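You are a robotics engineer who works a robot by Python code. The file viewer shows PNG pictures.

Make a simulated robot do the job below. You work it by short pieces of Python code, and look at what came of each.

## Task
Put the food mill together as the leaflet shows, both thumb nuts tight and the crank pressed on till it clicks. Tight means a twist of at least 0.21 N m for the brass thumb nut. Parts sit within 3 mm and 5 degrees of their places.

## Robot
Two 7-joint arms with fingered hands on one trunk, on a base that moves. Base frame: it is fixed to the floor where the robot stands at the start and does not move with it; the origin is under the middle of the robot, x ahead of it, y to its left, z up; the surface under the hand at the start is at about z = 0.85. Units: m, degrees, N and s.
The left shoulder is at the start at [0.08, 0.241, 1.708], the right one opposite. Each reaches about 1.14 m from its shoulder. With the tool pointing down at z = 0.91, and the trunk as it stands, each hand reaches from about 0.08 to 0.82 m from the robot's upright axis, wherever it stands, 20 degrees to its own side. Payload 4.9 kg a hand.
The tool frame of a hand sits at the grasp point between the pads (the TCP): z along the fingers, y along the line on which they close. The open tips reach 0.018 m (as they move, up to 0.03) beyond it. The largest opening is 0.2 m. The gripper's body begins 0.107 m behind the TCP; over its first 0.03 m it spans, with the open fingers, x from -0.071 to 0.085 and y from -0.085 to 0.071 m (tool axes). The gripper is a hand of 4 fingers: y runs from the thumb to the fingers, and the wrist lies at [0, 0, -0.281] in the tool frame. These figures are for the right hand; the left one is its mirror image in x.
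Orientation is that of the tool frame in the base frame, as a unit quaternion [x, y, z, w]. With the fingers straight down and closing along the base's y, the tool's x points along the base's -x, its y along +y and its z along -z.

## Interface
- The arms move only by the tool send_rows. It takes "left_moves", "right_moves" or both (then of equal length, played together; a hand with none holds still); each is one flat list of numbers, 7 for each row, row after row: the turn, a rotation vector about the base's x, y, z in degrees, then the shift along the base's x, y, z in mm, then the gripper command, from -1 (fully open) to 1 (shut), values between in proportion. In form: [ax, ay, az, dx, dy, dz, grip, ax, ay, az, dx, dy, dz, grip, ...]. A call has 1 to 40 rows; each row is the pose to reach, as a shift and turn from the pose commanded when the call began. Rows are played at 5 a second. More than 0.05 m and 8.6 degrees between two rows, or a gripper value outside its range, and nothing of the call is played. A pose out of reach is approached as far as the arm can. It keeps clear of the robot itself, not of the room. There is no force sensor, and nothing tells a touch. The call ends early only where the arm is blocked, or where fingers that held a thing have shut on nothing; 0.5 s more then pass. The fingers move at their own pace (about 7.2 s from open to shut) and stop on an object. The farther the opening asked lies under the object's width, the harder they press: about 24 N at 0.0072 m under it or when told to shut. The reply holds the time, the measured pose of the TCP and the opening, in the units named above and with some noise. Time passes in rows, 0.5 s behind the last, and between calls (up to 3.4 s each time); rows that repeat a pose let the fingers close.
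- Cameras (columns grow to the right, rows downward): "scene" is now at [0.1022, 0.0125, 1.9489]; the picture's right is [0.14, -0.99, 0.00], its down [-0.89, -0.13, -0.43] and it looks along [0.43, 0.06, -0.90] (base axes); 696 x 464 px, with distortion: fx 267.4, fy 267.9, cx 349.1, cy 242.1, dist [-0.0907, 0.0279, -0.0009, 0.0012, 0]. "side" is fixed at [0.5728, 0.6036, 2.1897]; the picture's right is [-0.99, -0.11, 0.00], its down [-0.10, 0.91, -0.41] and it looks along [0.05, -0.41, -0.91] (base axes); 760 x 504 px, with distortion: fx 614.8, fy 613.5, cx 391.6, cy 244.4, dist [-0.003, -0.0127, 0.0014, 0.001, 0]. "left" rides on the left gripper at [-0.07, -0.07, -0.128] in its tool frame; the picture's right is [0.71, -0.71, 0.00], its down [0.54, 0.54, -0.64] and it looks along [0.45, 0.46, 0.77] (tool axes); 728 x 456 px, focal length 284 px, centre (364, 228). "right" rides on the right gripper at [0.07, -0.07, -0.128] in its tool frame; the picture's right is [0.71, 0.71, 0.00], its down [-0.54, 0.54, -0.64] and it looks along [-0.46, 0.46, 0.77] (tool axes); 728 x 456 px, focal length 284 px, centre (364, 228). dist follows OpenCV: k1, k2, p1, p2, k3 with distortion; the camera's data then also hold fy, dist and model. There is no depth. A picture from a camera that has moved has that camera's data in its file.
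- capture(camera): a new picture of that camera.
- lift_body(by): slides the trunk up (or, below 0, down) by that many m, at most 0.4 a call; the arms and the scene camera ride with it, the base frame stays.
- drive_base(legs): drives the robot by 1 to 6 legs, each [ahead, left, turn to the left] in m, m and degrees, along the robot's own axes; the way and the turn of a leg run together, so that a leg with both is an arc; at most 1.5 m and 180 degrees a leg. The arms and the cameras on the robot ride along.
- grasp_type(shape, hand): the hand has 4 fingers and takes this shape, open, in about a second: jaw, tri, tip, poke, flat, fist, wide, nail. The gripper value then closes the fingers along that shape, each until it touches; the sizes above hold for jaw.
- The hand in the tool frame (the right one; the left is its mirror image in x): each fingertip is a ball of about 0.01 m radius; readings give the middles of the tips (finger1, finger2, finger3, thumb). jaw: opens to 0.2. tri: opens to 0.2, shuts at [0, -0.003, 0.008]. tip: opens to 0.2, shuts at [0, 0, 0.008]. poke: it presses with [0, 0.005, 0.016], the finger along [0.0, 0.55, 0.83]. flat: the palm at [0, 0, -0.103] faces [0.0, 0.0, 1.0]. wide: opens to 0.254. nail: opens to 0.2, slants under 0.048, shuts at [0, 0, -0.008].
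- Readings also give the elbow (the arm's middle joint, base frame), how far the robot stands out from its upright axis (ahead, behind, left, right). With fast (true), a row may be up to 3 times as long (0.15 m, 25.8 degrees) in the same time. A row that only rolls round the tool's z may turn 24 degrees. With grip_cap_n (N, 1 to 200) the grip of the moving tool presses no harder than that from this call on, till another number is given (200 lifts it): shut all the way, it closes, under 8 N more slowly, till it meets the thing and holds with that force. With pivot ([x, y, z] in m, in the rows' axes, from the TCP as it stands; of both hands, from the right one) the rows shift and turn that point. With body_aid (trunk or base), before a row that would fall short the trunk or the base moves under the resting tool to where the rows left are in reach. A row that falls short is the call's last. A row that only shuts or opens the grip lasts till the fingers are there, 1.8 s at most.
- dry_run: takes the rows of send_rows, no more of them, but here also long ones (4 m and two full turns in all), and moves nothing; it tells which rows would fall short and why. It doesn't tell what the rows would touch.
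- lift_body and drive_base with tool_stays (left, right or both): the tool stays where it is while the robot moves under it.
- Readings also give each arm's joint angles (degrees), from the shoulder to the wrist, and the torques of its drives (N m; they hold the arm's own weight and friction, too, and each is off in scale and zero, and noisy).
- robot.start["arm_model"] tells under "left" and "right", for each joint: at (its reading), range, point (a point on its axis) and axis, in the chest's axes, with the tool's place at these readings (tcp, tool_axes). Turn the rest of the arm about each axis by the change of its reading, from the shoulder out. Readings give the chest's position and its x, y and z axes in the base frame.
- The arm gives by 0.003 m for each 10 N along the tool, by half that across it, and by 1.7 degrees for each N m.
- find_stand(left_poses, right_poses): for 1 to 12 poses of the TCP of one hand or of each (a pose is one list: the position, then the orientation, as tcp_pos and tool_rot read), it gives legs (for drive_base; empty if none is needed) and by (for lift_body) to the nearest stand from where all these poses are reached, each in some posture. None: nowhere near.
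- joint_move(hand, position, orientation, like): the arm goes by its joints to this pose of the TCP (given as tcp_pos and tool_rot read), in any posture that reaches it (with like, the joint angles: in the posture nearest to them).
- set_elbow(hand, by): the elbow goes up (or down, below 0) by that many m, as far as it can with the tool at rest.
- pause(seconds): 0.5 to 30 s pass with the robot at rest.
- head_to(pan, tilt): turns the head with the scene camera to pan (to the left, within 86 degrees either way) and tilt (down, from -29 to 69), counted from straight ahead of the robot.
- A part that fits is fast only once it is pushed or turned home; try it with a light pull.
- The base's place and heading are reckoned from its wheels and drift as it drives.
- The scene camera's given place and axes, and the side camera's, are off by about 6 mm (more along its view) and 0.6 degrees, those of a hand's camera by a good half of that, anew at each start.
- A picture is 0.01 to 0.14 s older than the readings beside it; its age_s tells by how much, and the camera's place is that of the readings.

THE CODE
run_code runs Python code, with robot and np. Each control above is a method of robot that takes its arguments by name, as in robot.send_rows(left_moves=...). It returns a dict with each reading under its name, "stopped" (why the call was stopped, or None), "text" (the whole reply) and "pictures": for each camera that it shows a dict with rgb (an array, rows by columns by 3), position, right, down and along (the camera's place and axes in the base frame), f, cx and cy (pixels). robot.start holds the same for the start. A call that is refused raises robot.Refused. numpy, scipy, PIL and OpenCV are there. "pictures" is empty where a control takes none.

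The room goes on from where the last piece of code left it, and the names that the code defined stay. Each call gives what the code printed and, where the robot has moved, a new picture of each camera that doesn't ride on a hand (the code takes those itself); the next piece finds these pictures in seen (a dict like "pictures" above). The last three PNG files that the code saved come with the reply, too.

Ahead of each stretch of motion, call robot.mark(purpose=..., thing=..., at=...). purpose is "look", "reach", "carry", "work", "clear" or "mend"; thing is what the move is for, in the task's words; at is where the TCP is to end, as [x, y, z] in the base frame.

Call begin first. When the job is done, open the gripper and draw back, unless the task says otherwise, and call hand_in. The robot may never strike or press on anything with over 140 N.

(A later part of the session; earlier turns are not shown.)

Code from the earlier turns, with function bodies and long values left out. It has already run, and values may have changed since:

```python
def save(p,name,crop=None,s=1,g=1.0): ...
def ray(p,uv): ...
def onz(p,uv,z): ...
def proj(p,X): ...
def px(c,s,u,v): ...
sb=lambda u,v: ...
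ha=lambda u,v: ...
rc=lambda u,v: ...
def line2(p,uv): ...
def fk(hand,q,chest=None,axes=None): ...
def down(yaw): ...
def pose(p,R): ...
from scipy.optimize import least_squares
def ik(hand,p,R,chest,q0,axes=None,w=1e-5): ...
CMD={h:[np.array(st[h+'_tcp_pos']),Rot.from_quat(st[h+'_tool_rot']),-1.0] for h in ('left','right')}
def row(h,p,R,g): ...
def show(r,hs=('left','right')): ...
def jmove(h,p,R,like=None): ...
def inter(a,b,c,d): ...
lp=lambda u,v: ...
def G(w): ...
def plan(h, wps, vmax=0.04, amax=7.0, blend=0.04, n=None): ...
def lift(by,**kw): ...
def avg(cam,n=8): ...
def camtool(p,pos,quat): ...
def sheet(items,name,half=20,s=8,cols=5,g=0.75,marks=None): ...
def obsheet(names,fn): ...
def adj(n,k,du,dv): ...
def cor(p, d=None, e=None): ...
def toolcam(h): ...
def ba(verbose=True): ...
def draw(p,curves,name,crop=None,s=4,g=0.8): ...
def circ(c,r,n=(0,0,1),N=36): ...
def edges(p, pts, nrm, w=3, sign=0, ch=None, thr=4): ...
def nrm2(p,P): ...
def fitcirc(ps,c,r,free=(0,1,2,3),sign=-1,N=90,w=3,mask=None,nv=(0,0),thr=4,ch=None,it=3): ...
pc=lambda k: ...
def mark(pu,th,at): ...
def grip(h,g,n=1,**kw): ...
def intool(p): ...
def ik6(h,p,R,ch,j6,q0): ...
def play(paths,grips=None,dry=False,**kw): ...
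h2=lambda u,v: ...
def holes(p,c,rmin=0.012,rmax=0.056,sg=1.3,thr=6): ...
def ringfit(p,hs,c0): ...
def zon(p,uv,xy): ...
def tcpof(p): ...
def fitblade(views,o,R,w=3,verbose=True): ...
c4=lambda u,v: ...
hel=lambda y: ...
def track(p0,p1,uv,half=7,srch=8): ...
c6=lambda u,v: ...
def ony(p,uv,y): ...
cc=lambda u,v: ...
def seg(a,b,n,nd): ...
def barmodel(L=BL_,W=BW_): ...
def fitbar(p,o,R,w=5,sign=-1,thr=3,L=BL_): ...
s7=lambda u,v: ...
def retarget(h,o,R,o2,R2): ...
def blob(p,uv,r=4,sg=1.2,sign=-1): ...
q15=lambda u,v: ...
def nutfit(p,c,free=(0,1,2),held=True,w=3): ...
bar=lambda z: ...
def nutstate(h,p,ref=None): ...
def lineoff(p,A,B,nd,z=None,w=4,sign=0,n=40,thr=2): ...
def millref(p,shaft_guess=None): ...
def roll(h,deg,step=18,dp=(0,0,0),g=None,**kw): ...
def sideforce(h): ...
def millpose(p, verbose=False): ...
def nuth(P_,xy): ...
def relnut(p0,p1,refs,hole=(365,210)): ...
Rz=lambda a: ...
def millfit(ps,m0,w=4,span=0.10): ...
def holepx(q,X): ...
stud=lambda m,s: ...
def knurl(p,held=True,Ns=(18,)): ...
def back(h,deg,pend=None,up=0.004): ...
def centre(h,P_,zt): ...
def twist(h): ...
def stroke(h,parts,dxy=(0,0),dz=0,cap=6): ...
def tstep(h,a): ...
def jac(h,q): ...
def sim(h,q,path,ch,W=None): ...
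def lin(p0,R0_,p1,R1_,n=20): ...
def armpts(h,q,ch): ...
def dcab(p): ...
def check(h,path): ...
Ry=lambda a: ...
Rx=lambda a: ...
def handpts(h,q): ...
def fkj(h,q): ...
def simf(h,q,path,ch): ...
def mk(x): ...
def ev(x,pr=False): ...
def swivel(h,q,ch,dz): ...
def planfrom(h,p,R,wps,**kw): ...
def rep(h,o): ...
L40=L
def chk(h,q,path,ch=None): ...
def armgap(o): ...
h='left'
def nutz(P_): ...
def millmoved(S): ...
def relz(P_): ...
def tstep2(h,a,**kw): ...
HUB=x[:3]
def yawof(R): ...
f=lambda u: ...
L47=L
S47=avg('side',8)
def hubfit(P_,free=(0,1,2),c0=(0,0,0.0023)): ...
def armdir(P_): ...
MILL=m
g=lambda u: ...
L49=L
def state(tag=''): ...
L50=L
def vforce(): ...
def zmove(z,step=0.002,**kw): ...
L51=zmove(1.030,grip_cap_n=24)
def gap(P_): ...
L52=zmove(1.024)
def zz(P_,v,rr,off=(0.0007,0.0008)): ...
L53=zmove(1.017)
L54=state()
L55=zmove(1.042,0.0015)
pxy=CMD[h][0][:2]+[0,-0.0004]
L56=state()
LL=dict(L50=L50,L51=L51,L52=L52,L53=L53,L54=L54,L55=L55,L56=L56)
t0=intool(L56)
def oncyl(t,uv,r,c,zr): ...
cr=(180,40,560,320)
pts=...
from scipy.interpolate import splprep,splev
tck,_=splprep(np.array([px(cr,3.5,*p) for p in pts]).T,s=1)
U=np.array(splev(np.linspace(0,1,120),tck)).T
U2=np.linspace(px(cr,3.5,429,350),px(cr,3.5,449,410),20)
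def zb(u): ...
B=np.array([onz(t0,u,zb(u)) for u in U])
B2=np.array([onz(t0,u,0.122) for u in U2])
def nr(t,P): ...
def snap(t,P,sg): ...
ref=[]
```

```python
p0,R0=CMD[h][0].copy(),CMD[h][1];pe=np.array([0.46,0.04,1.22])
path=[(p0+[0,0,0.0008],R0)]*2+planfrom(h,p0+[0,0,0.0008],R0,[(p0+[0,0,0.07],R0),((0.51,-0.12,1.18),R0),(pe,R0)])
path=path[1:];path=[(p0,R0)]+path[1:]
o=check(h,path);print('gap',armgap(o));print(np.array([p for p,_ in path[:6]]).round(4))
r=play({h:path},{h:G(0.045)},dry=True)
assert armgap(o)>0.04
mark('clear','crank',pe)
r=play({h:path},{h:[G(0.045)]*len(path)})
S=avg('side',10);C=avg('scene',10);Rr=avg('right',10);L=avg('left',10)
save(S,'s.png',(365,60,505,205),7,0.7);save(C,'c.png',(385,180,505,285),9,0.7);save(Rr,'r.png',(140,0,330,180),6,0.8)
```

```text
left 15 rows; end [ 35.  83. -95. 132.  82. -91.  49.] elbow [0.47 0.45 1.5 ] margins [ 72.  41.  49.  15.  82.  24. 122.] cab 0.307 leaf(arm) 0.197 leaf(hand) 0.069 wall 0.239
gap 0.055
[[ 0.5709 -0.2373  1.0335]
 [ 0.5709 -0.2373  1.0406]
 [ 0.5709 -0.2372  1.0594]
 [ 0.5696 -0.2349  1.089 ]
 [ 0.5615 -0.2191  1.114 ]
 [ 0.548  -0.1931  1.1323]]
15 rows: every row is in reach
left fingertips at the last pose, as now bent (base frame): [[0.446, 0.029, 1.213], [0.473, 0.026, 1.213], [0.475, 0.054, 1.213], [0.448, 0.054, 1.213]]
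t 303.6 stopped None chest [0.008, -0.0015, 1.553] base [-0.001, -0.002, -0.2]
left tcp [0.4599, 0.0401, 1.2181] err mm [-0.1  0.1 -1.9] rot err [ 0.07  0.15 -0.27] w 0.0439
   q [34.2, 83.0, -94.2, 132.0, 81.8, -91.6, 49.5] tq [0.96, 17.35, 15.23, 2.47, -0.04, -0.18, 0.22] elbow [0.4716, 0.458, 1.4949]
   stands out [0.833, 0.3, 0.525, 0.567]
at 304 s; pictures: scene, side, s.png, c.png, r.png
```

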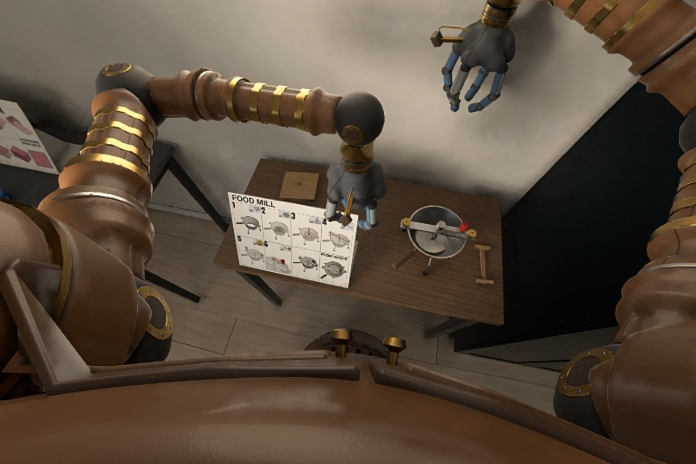

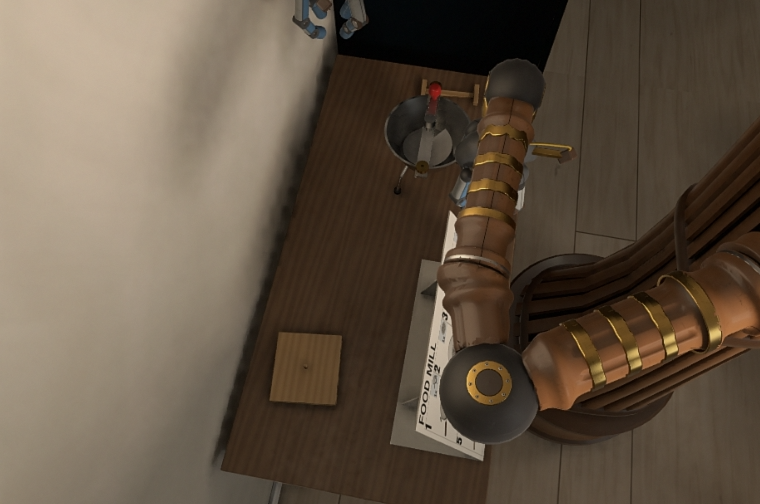

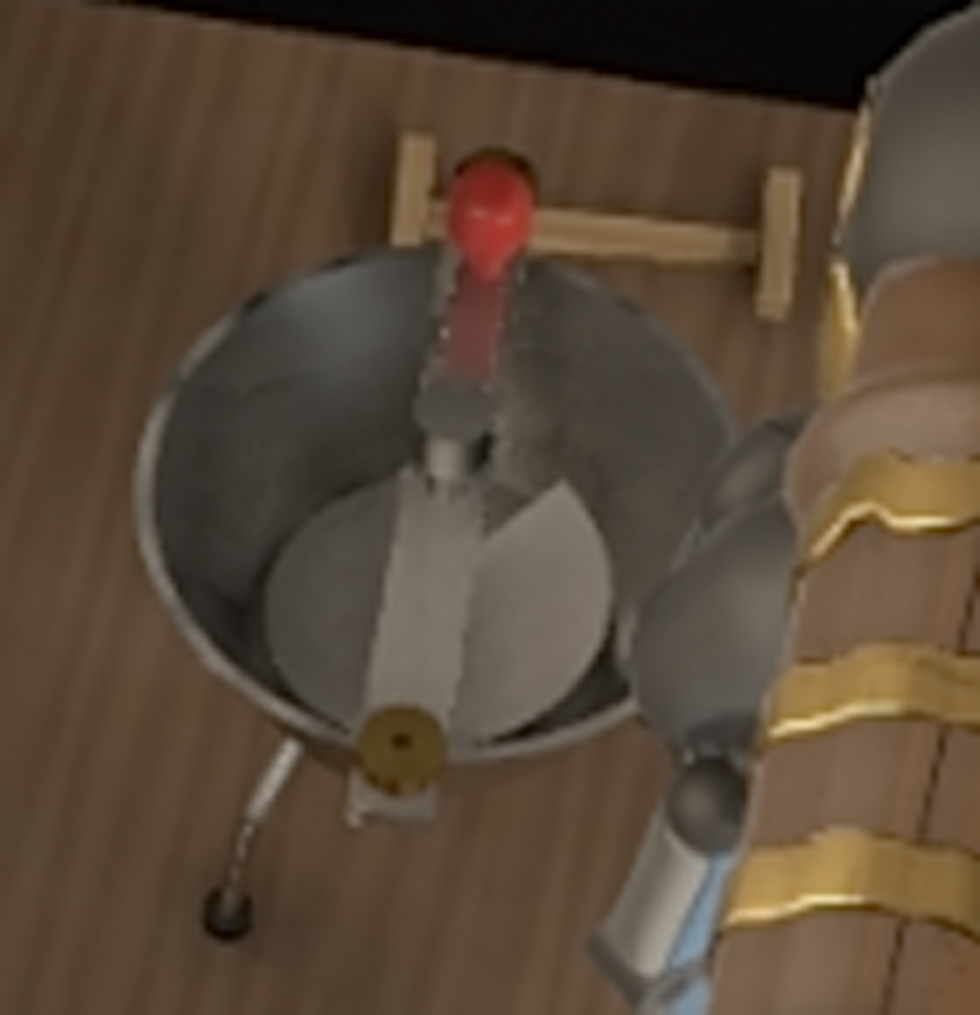

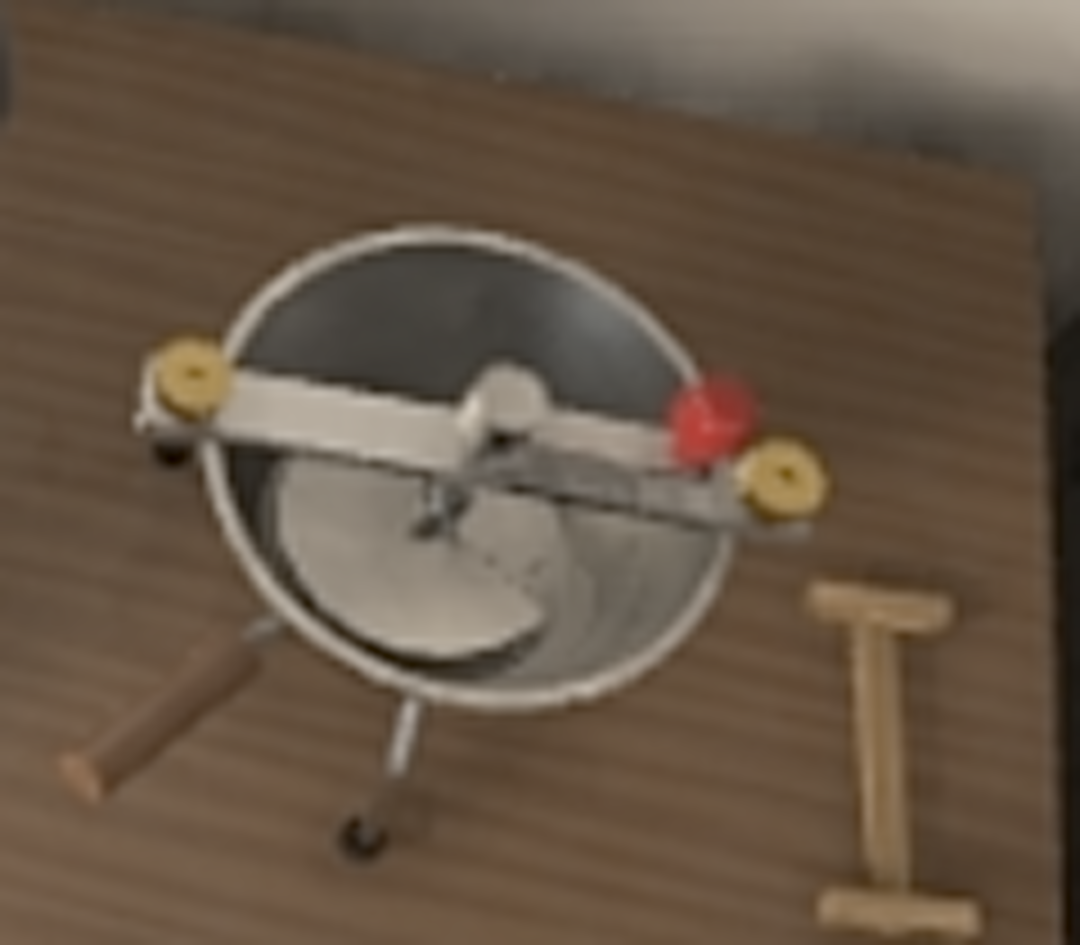

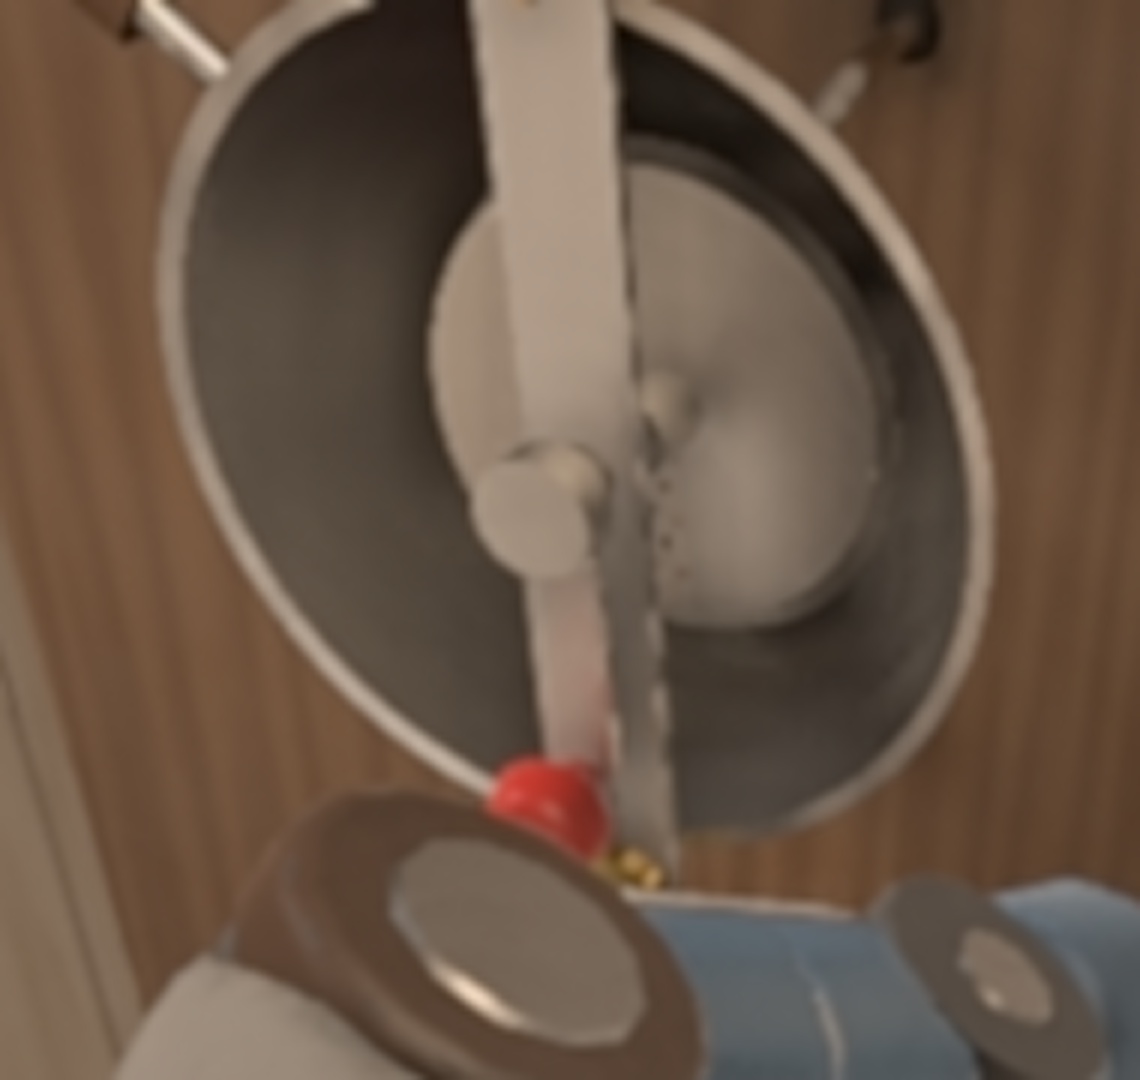

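```python
m,cv=millfit([S,Rr,C],MILL)
T=lambda P:Rz(m[2]).apply(P)+[m[0],m[1],0]
cr_=[circ([m[0],m[1],1.033],0.013,N=20)]+[T(np.linspace([s*0.009,-0.015,1.0185],[s*0.009,-0.06,1.0185],10)) for s in (-1,1)]
cS=(365,60,505,205)
kn=onz(cor(S),px(cS,7,491,210),1.048);print('knob',kn,'angle to bar',np.degrees(np.arctan2(kn[1]-m[1],kn[0]-m[0]-0.001))+90-m[2])
print('blade tip px shift',np.subtract(track(S47,S,(445,130),4,5),(445,130)).round(2))
draw(Rr,cr_,'r.png',(190,55,280,150),10,0.8)
save(L,'l.png',None,2,0.7)
S0_=pc('S0');save(np.concatenate([np.asarray(S0_['rgb'],np.float32)[40:504,200:560],S['rgb'][40:504,200:560]],1),'s.png',None,2,0.8)
```

```text
mill [ 0.5724 -0.238  -3.203 ] studs [[0.5787, -0.1259], [0.5661, -0.3501]] mad 0.3 625
knob [ 0.5667 -0.3063  1.048 ] angle to bar -2.3508789653870656
blade tip px shift [0.18 0.18]
at 304 s; pictures: r.png, l.png, s.png
```

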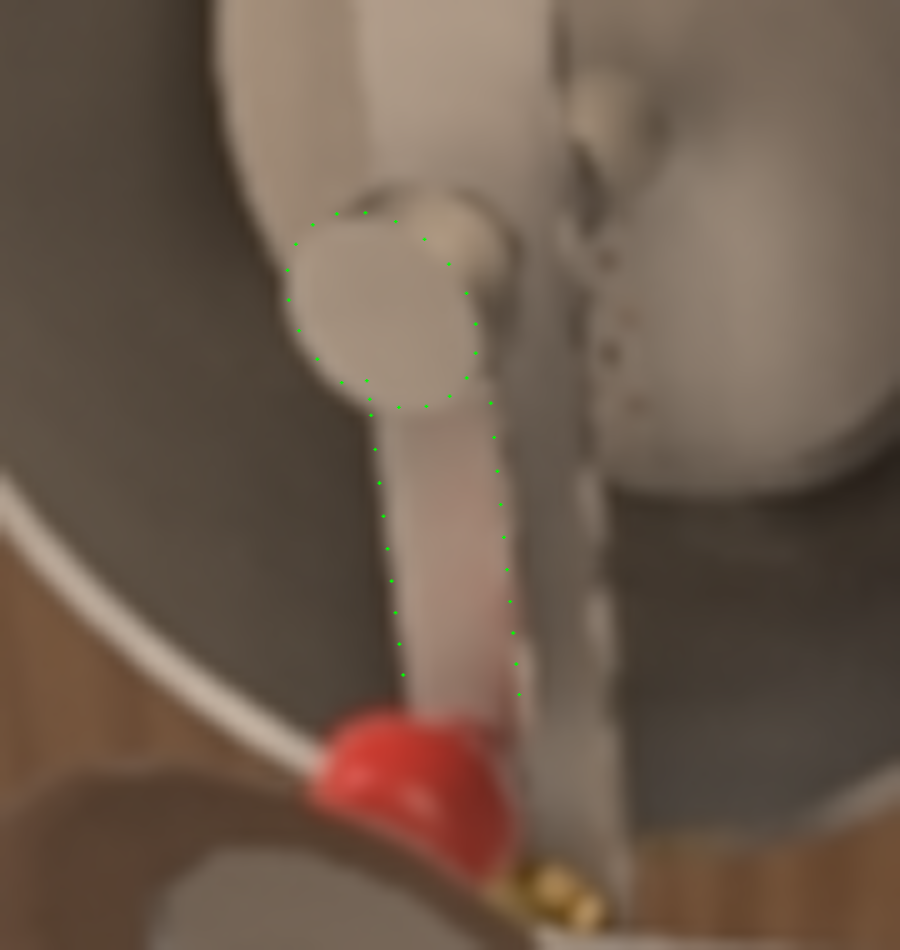

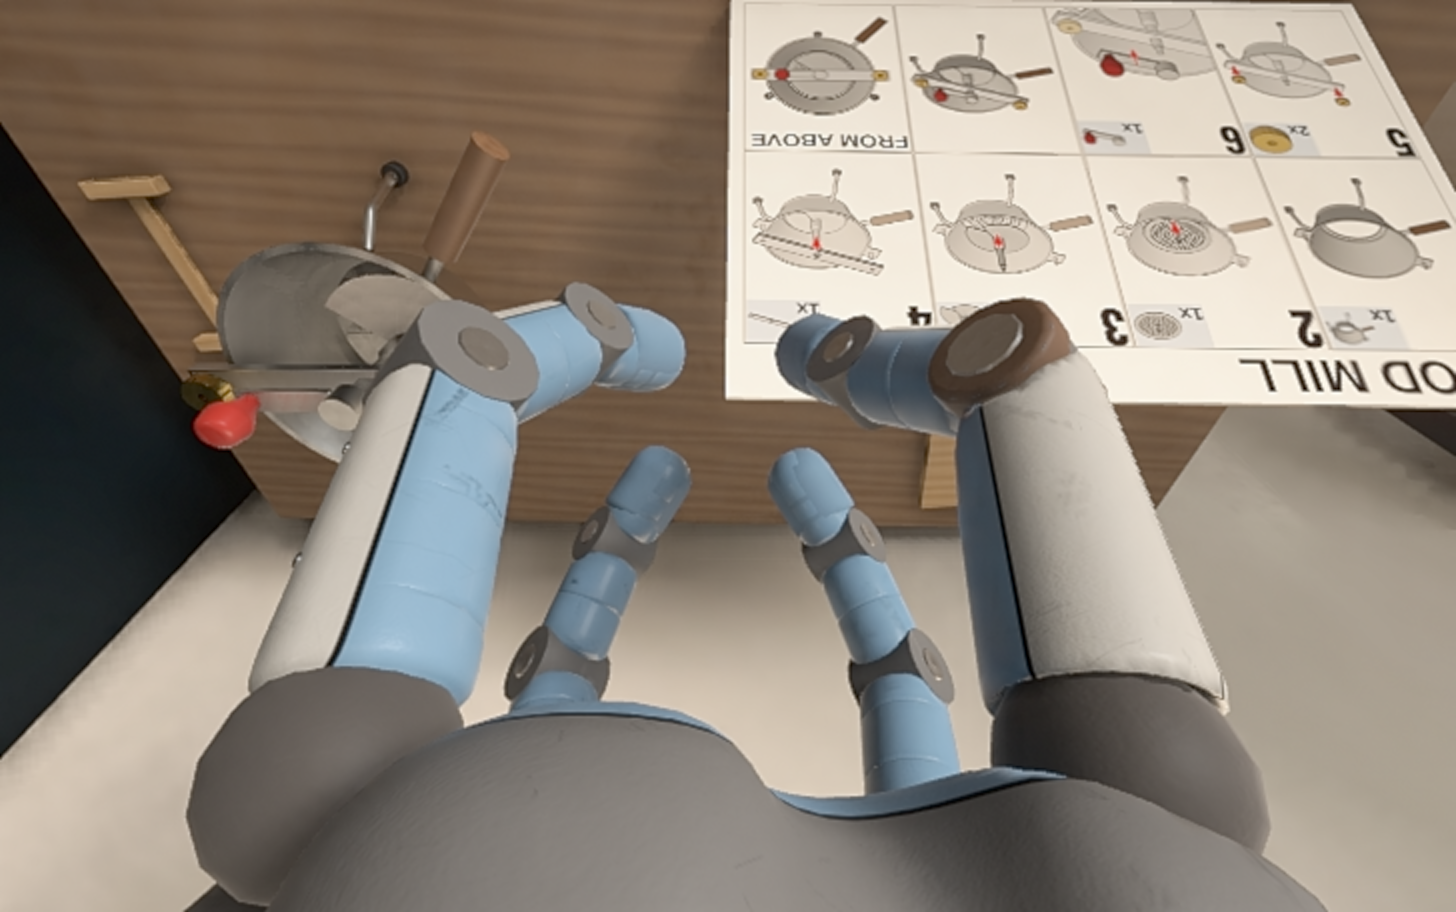

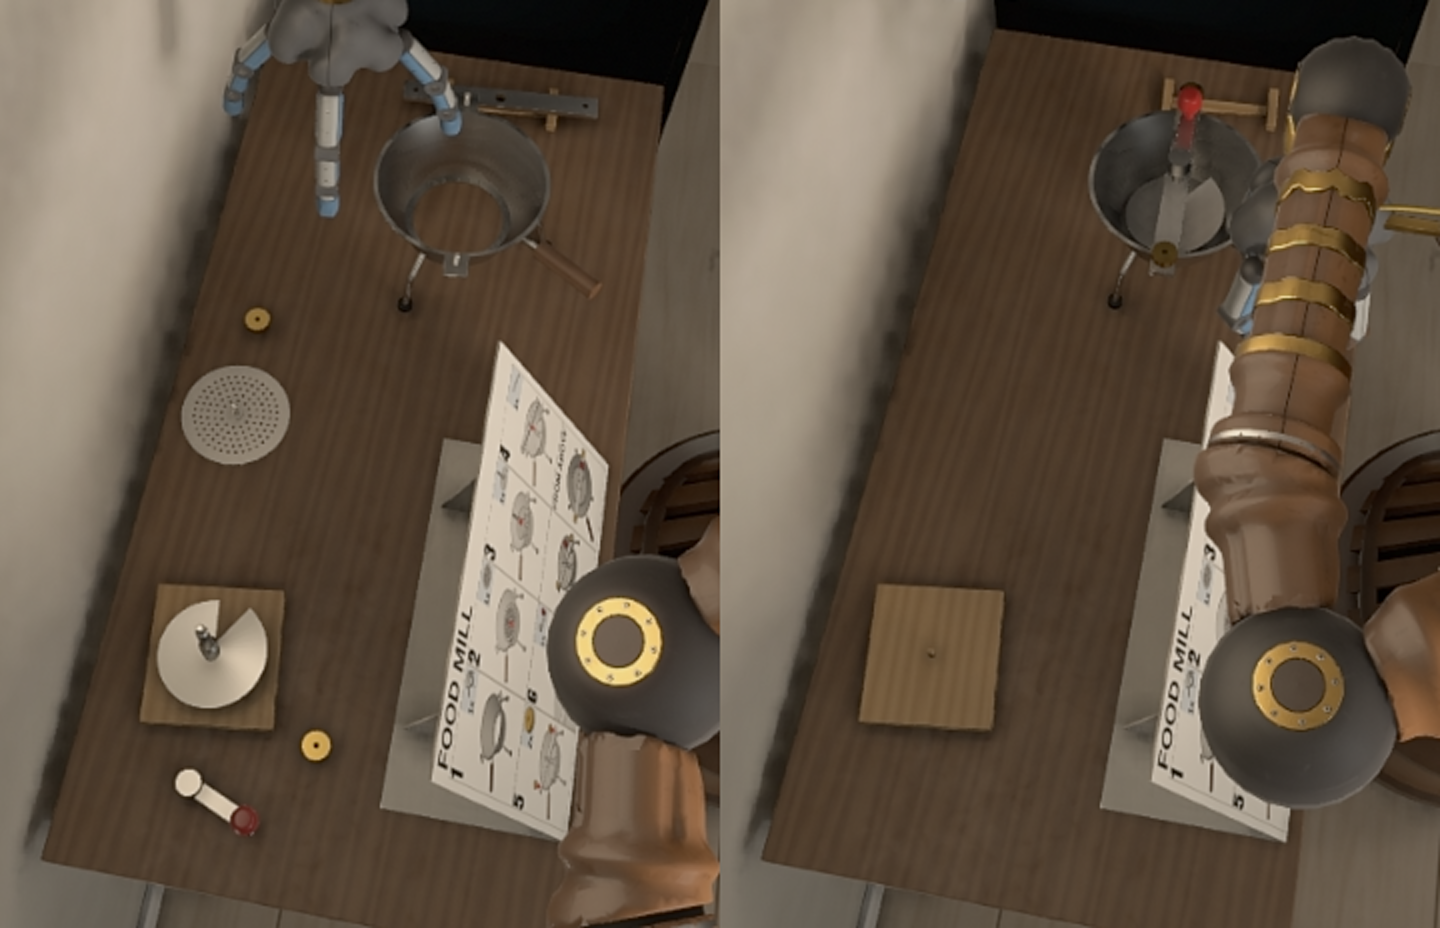

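Request:
hand_in()

```text
Handed in.
```

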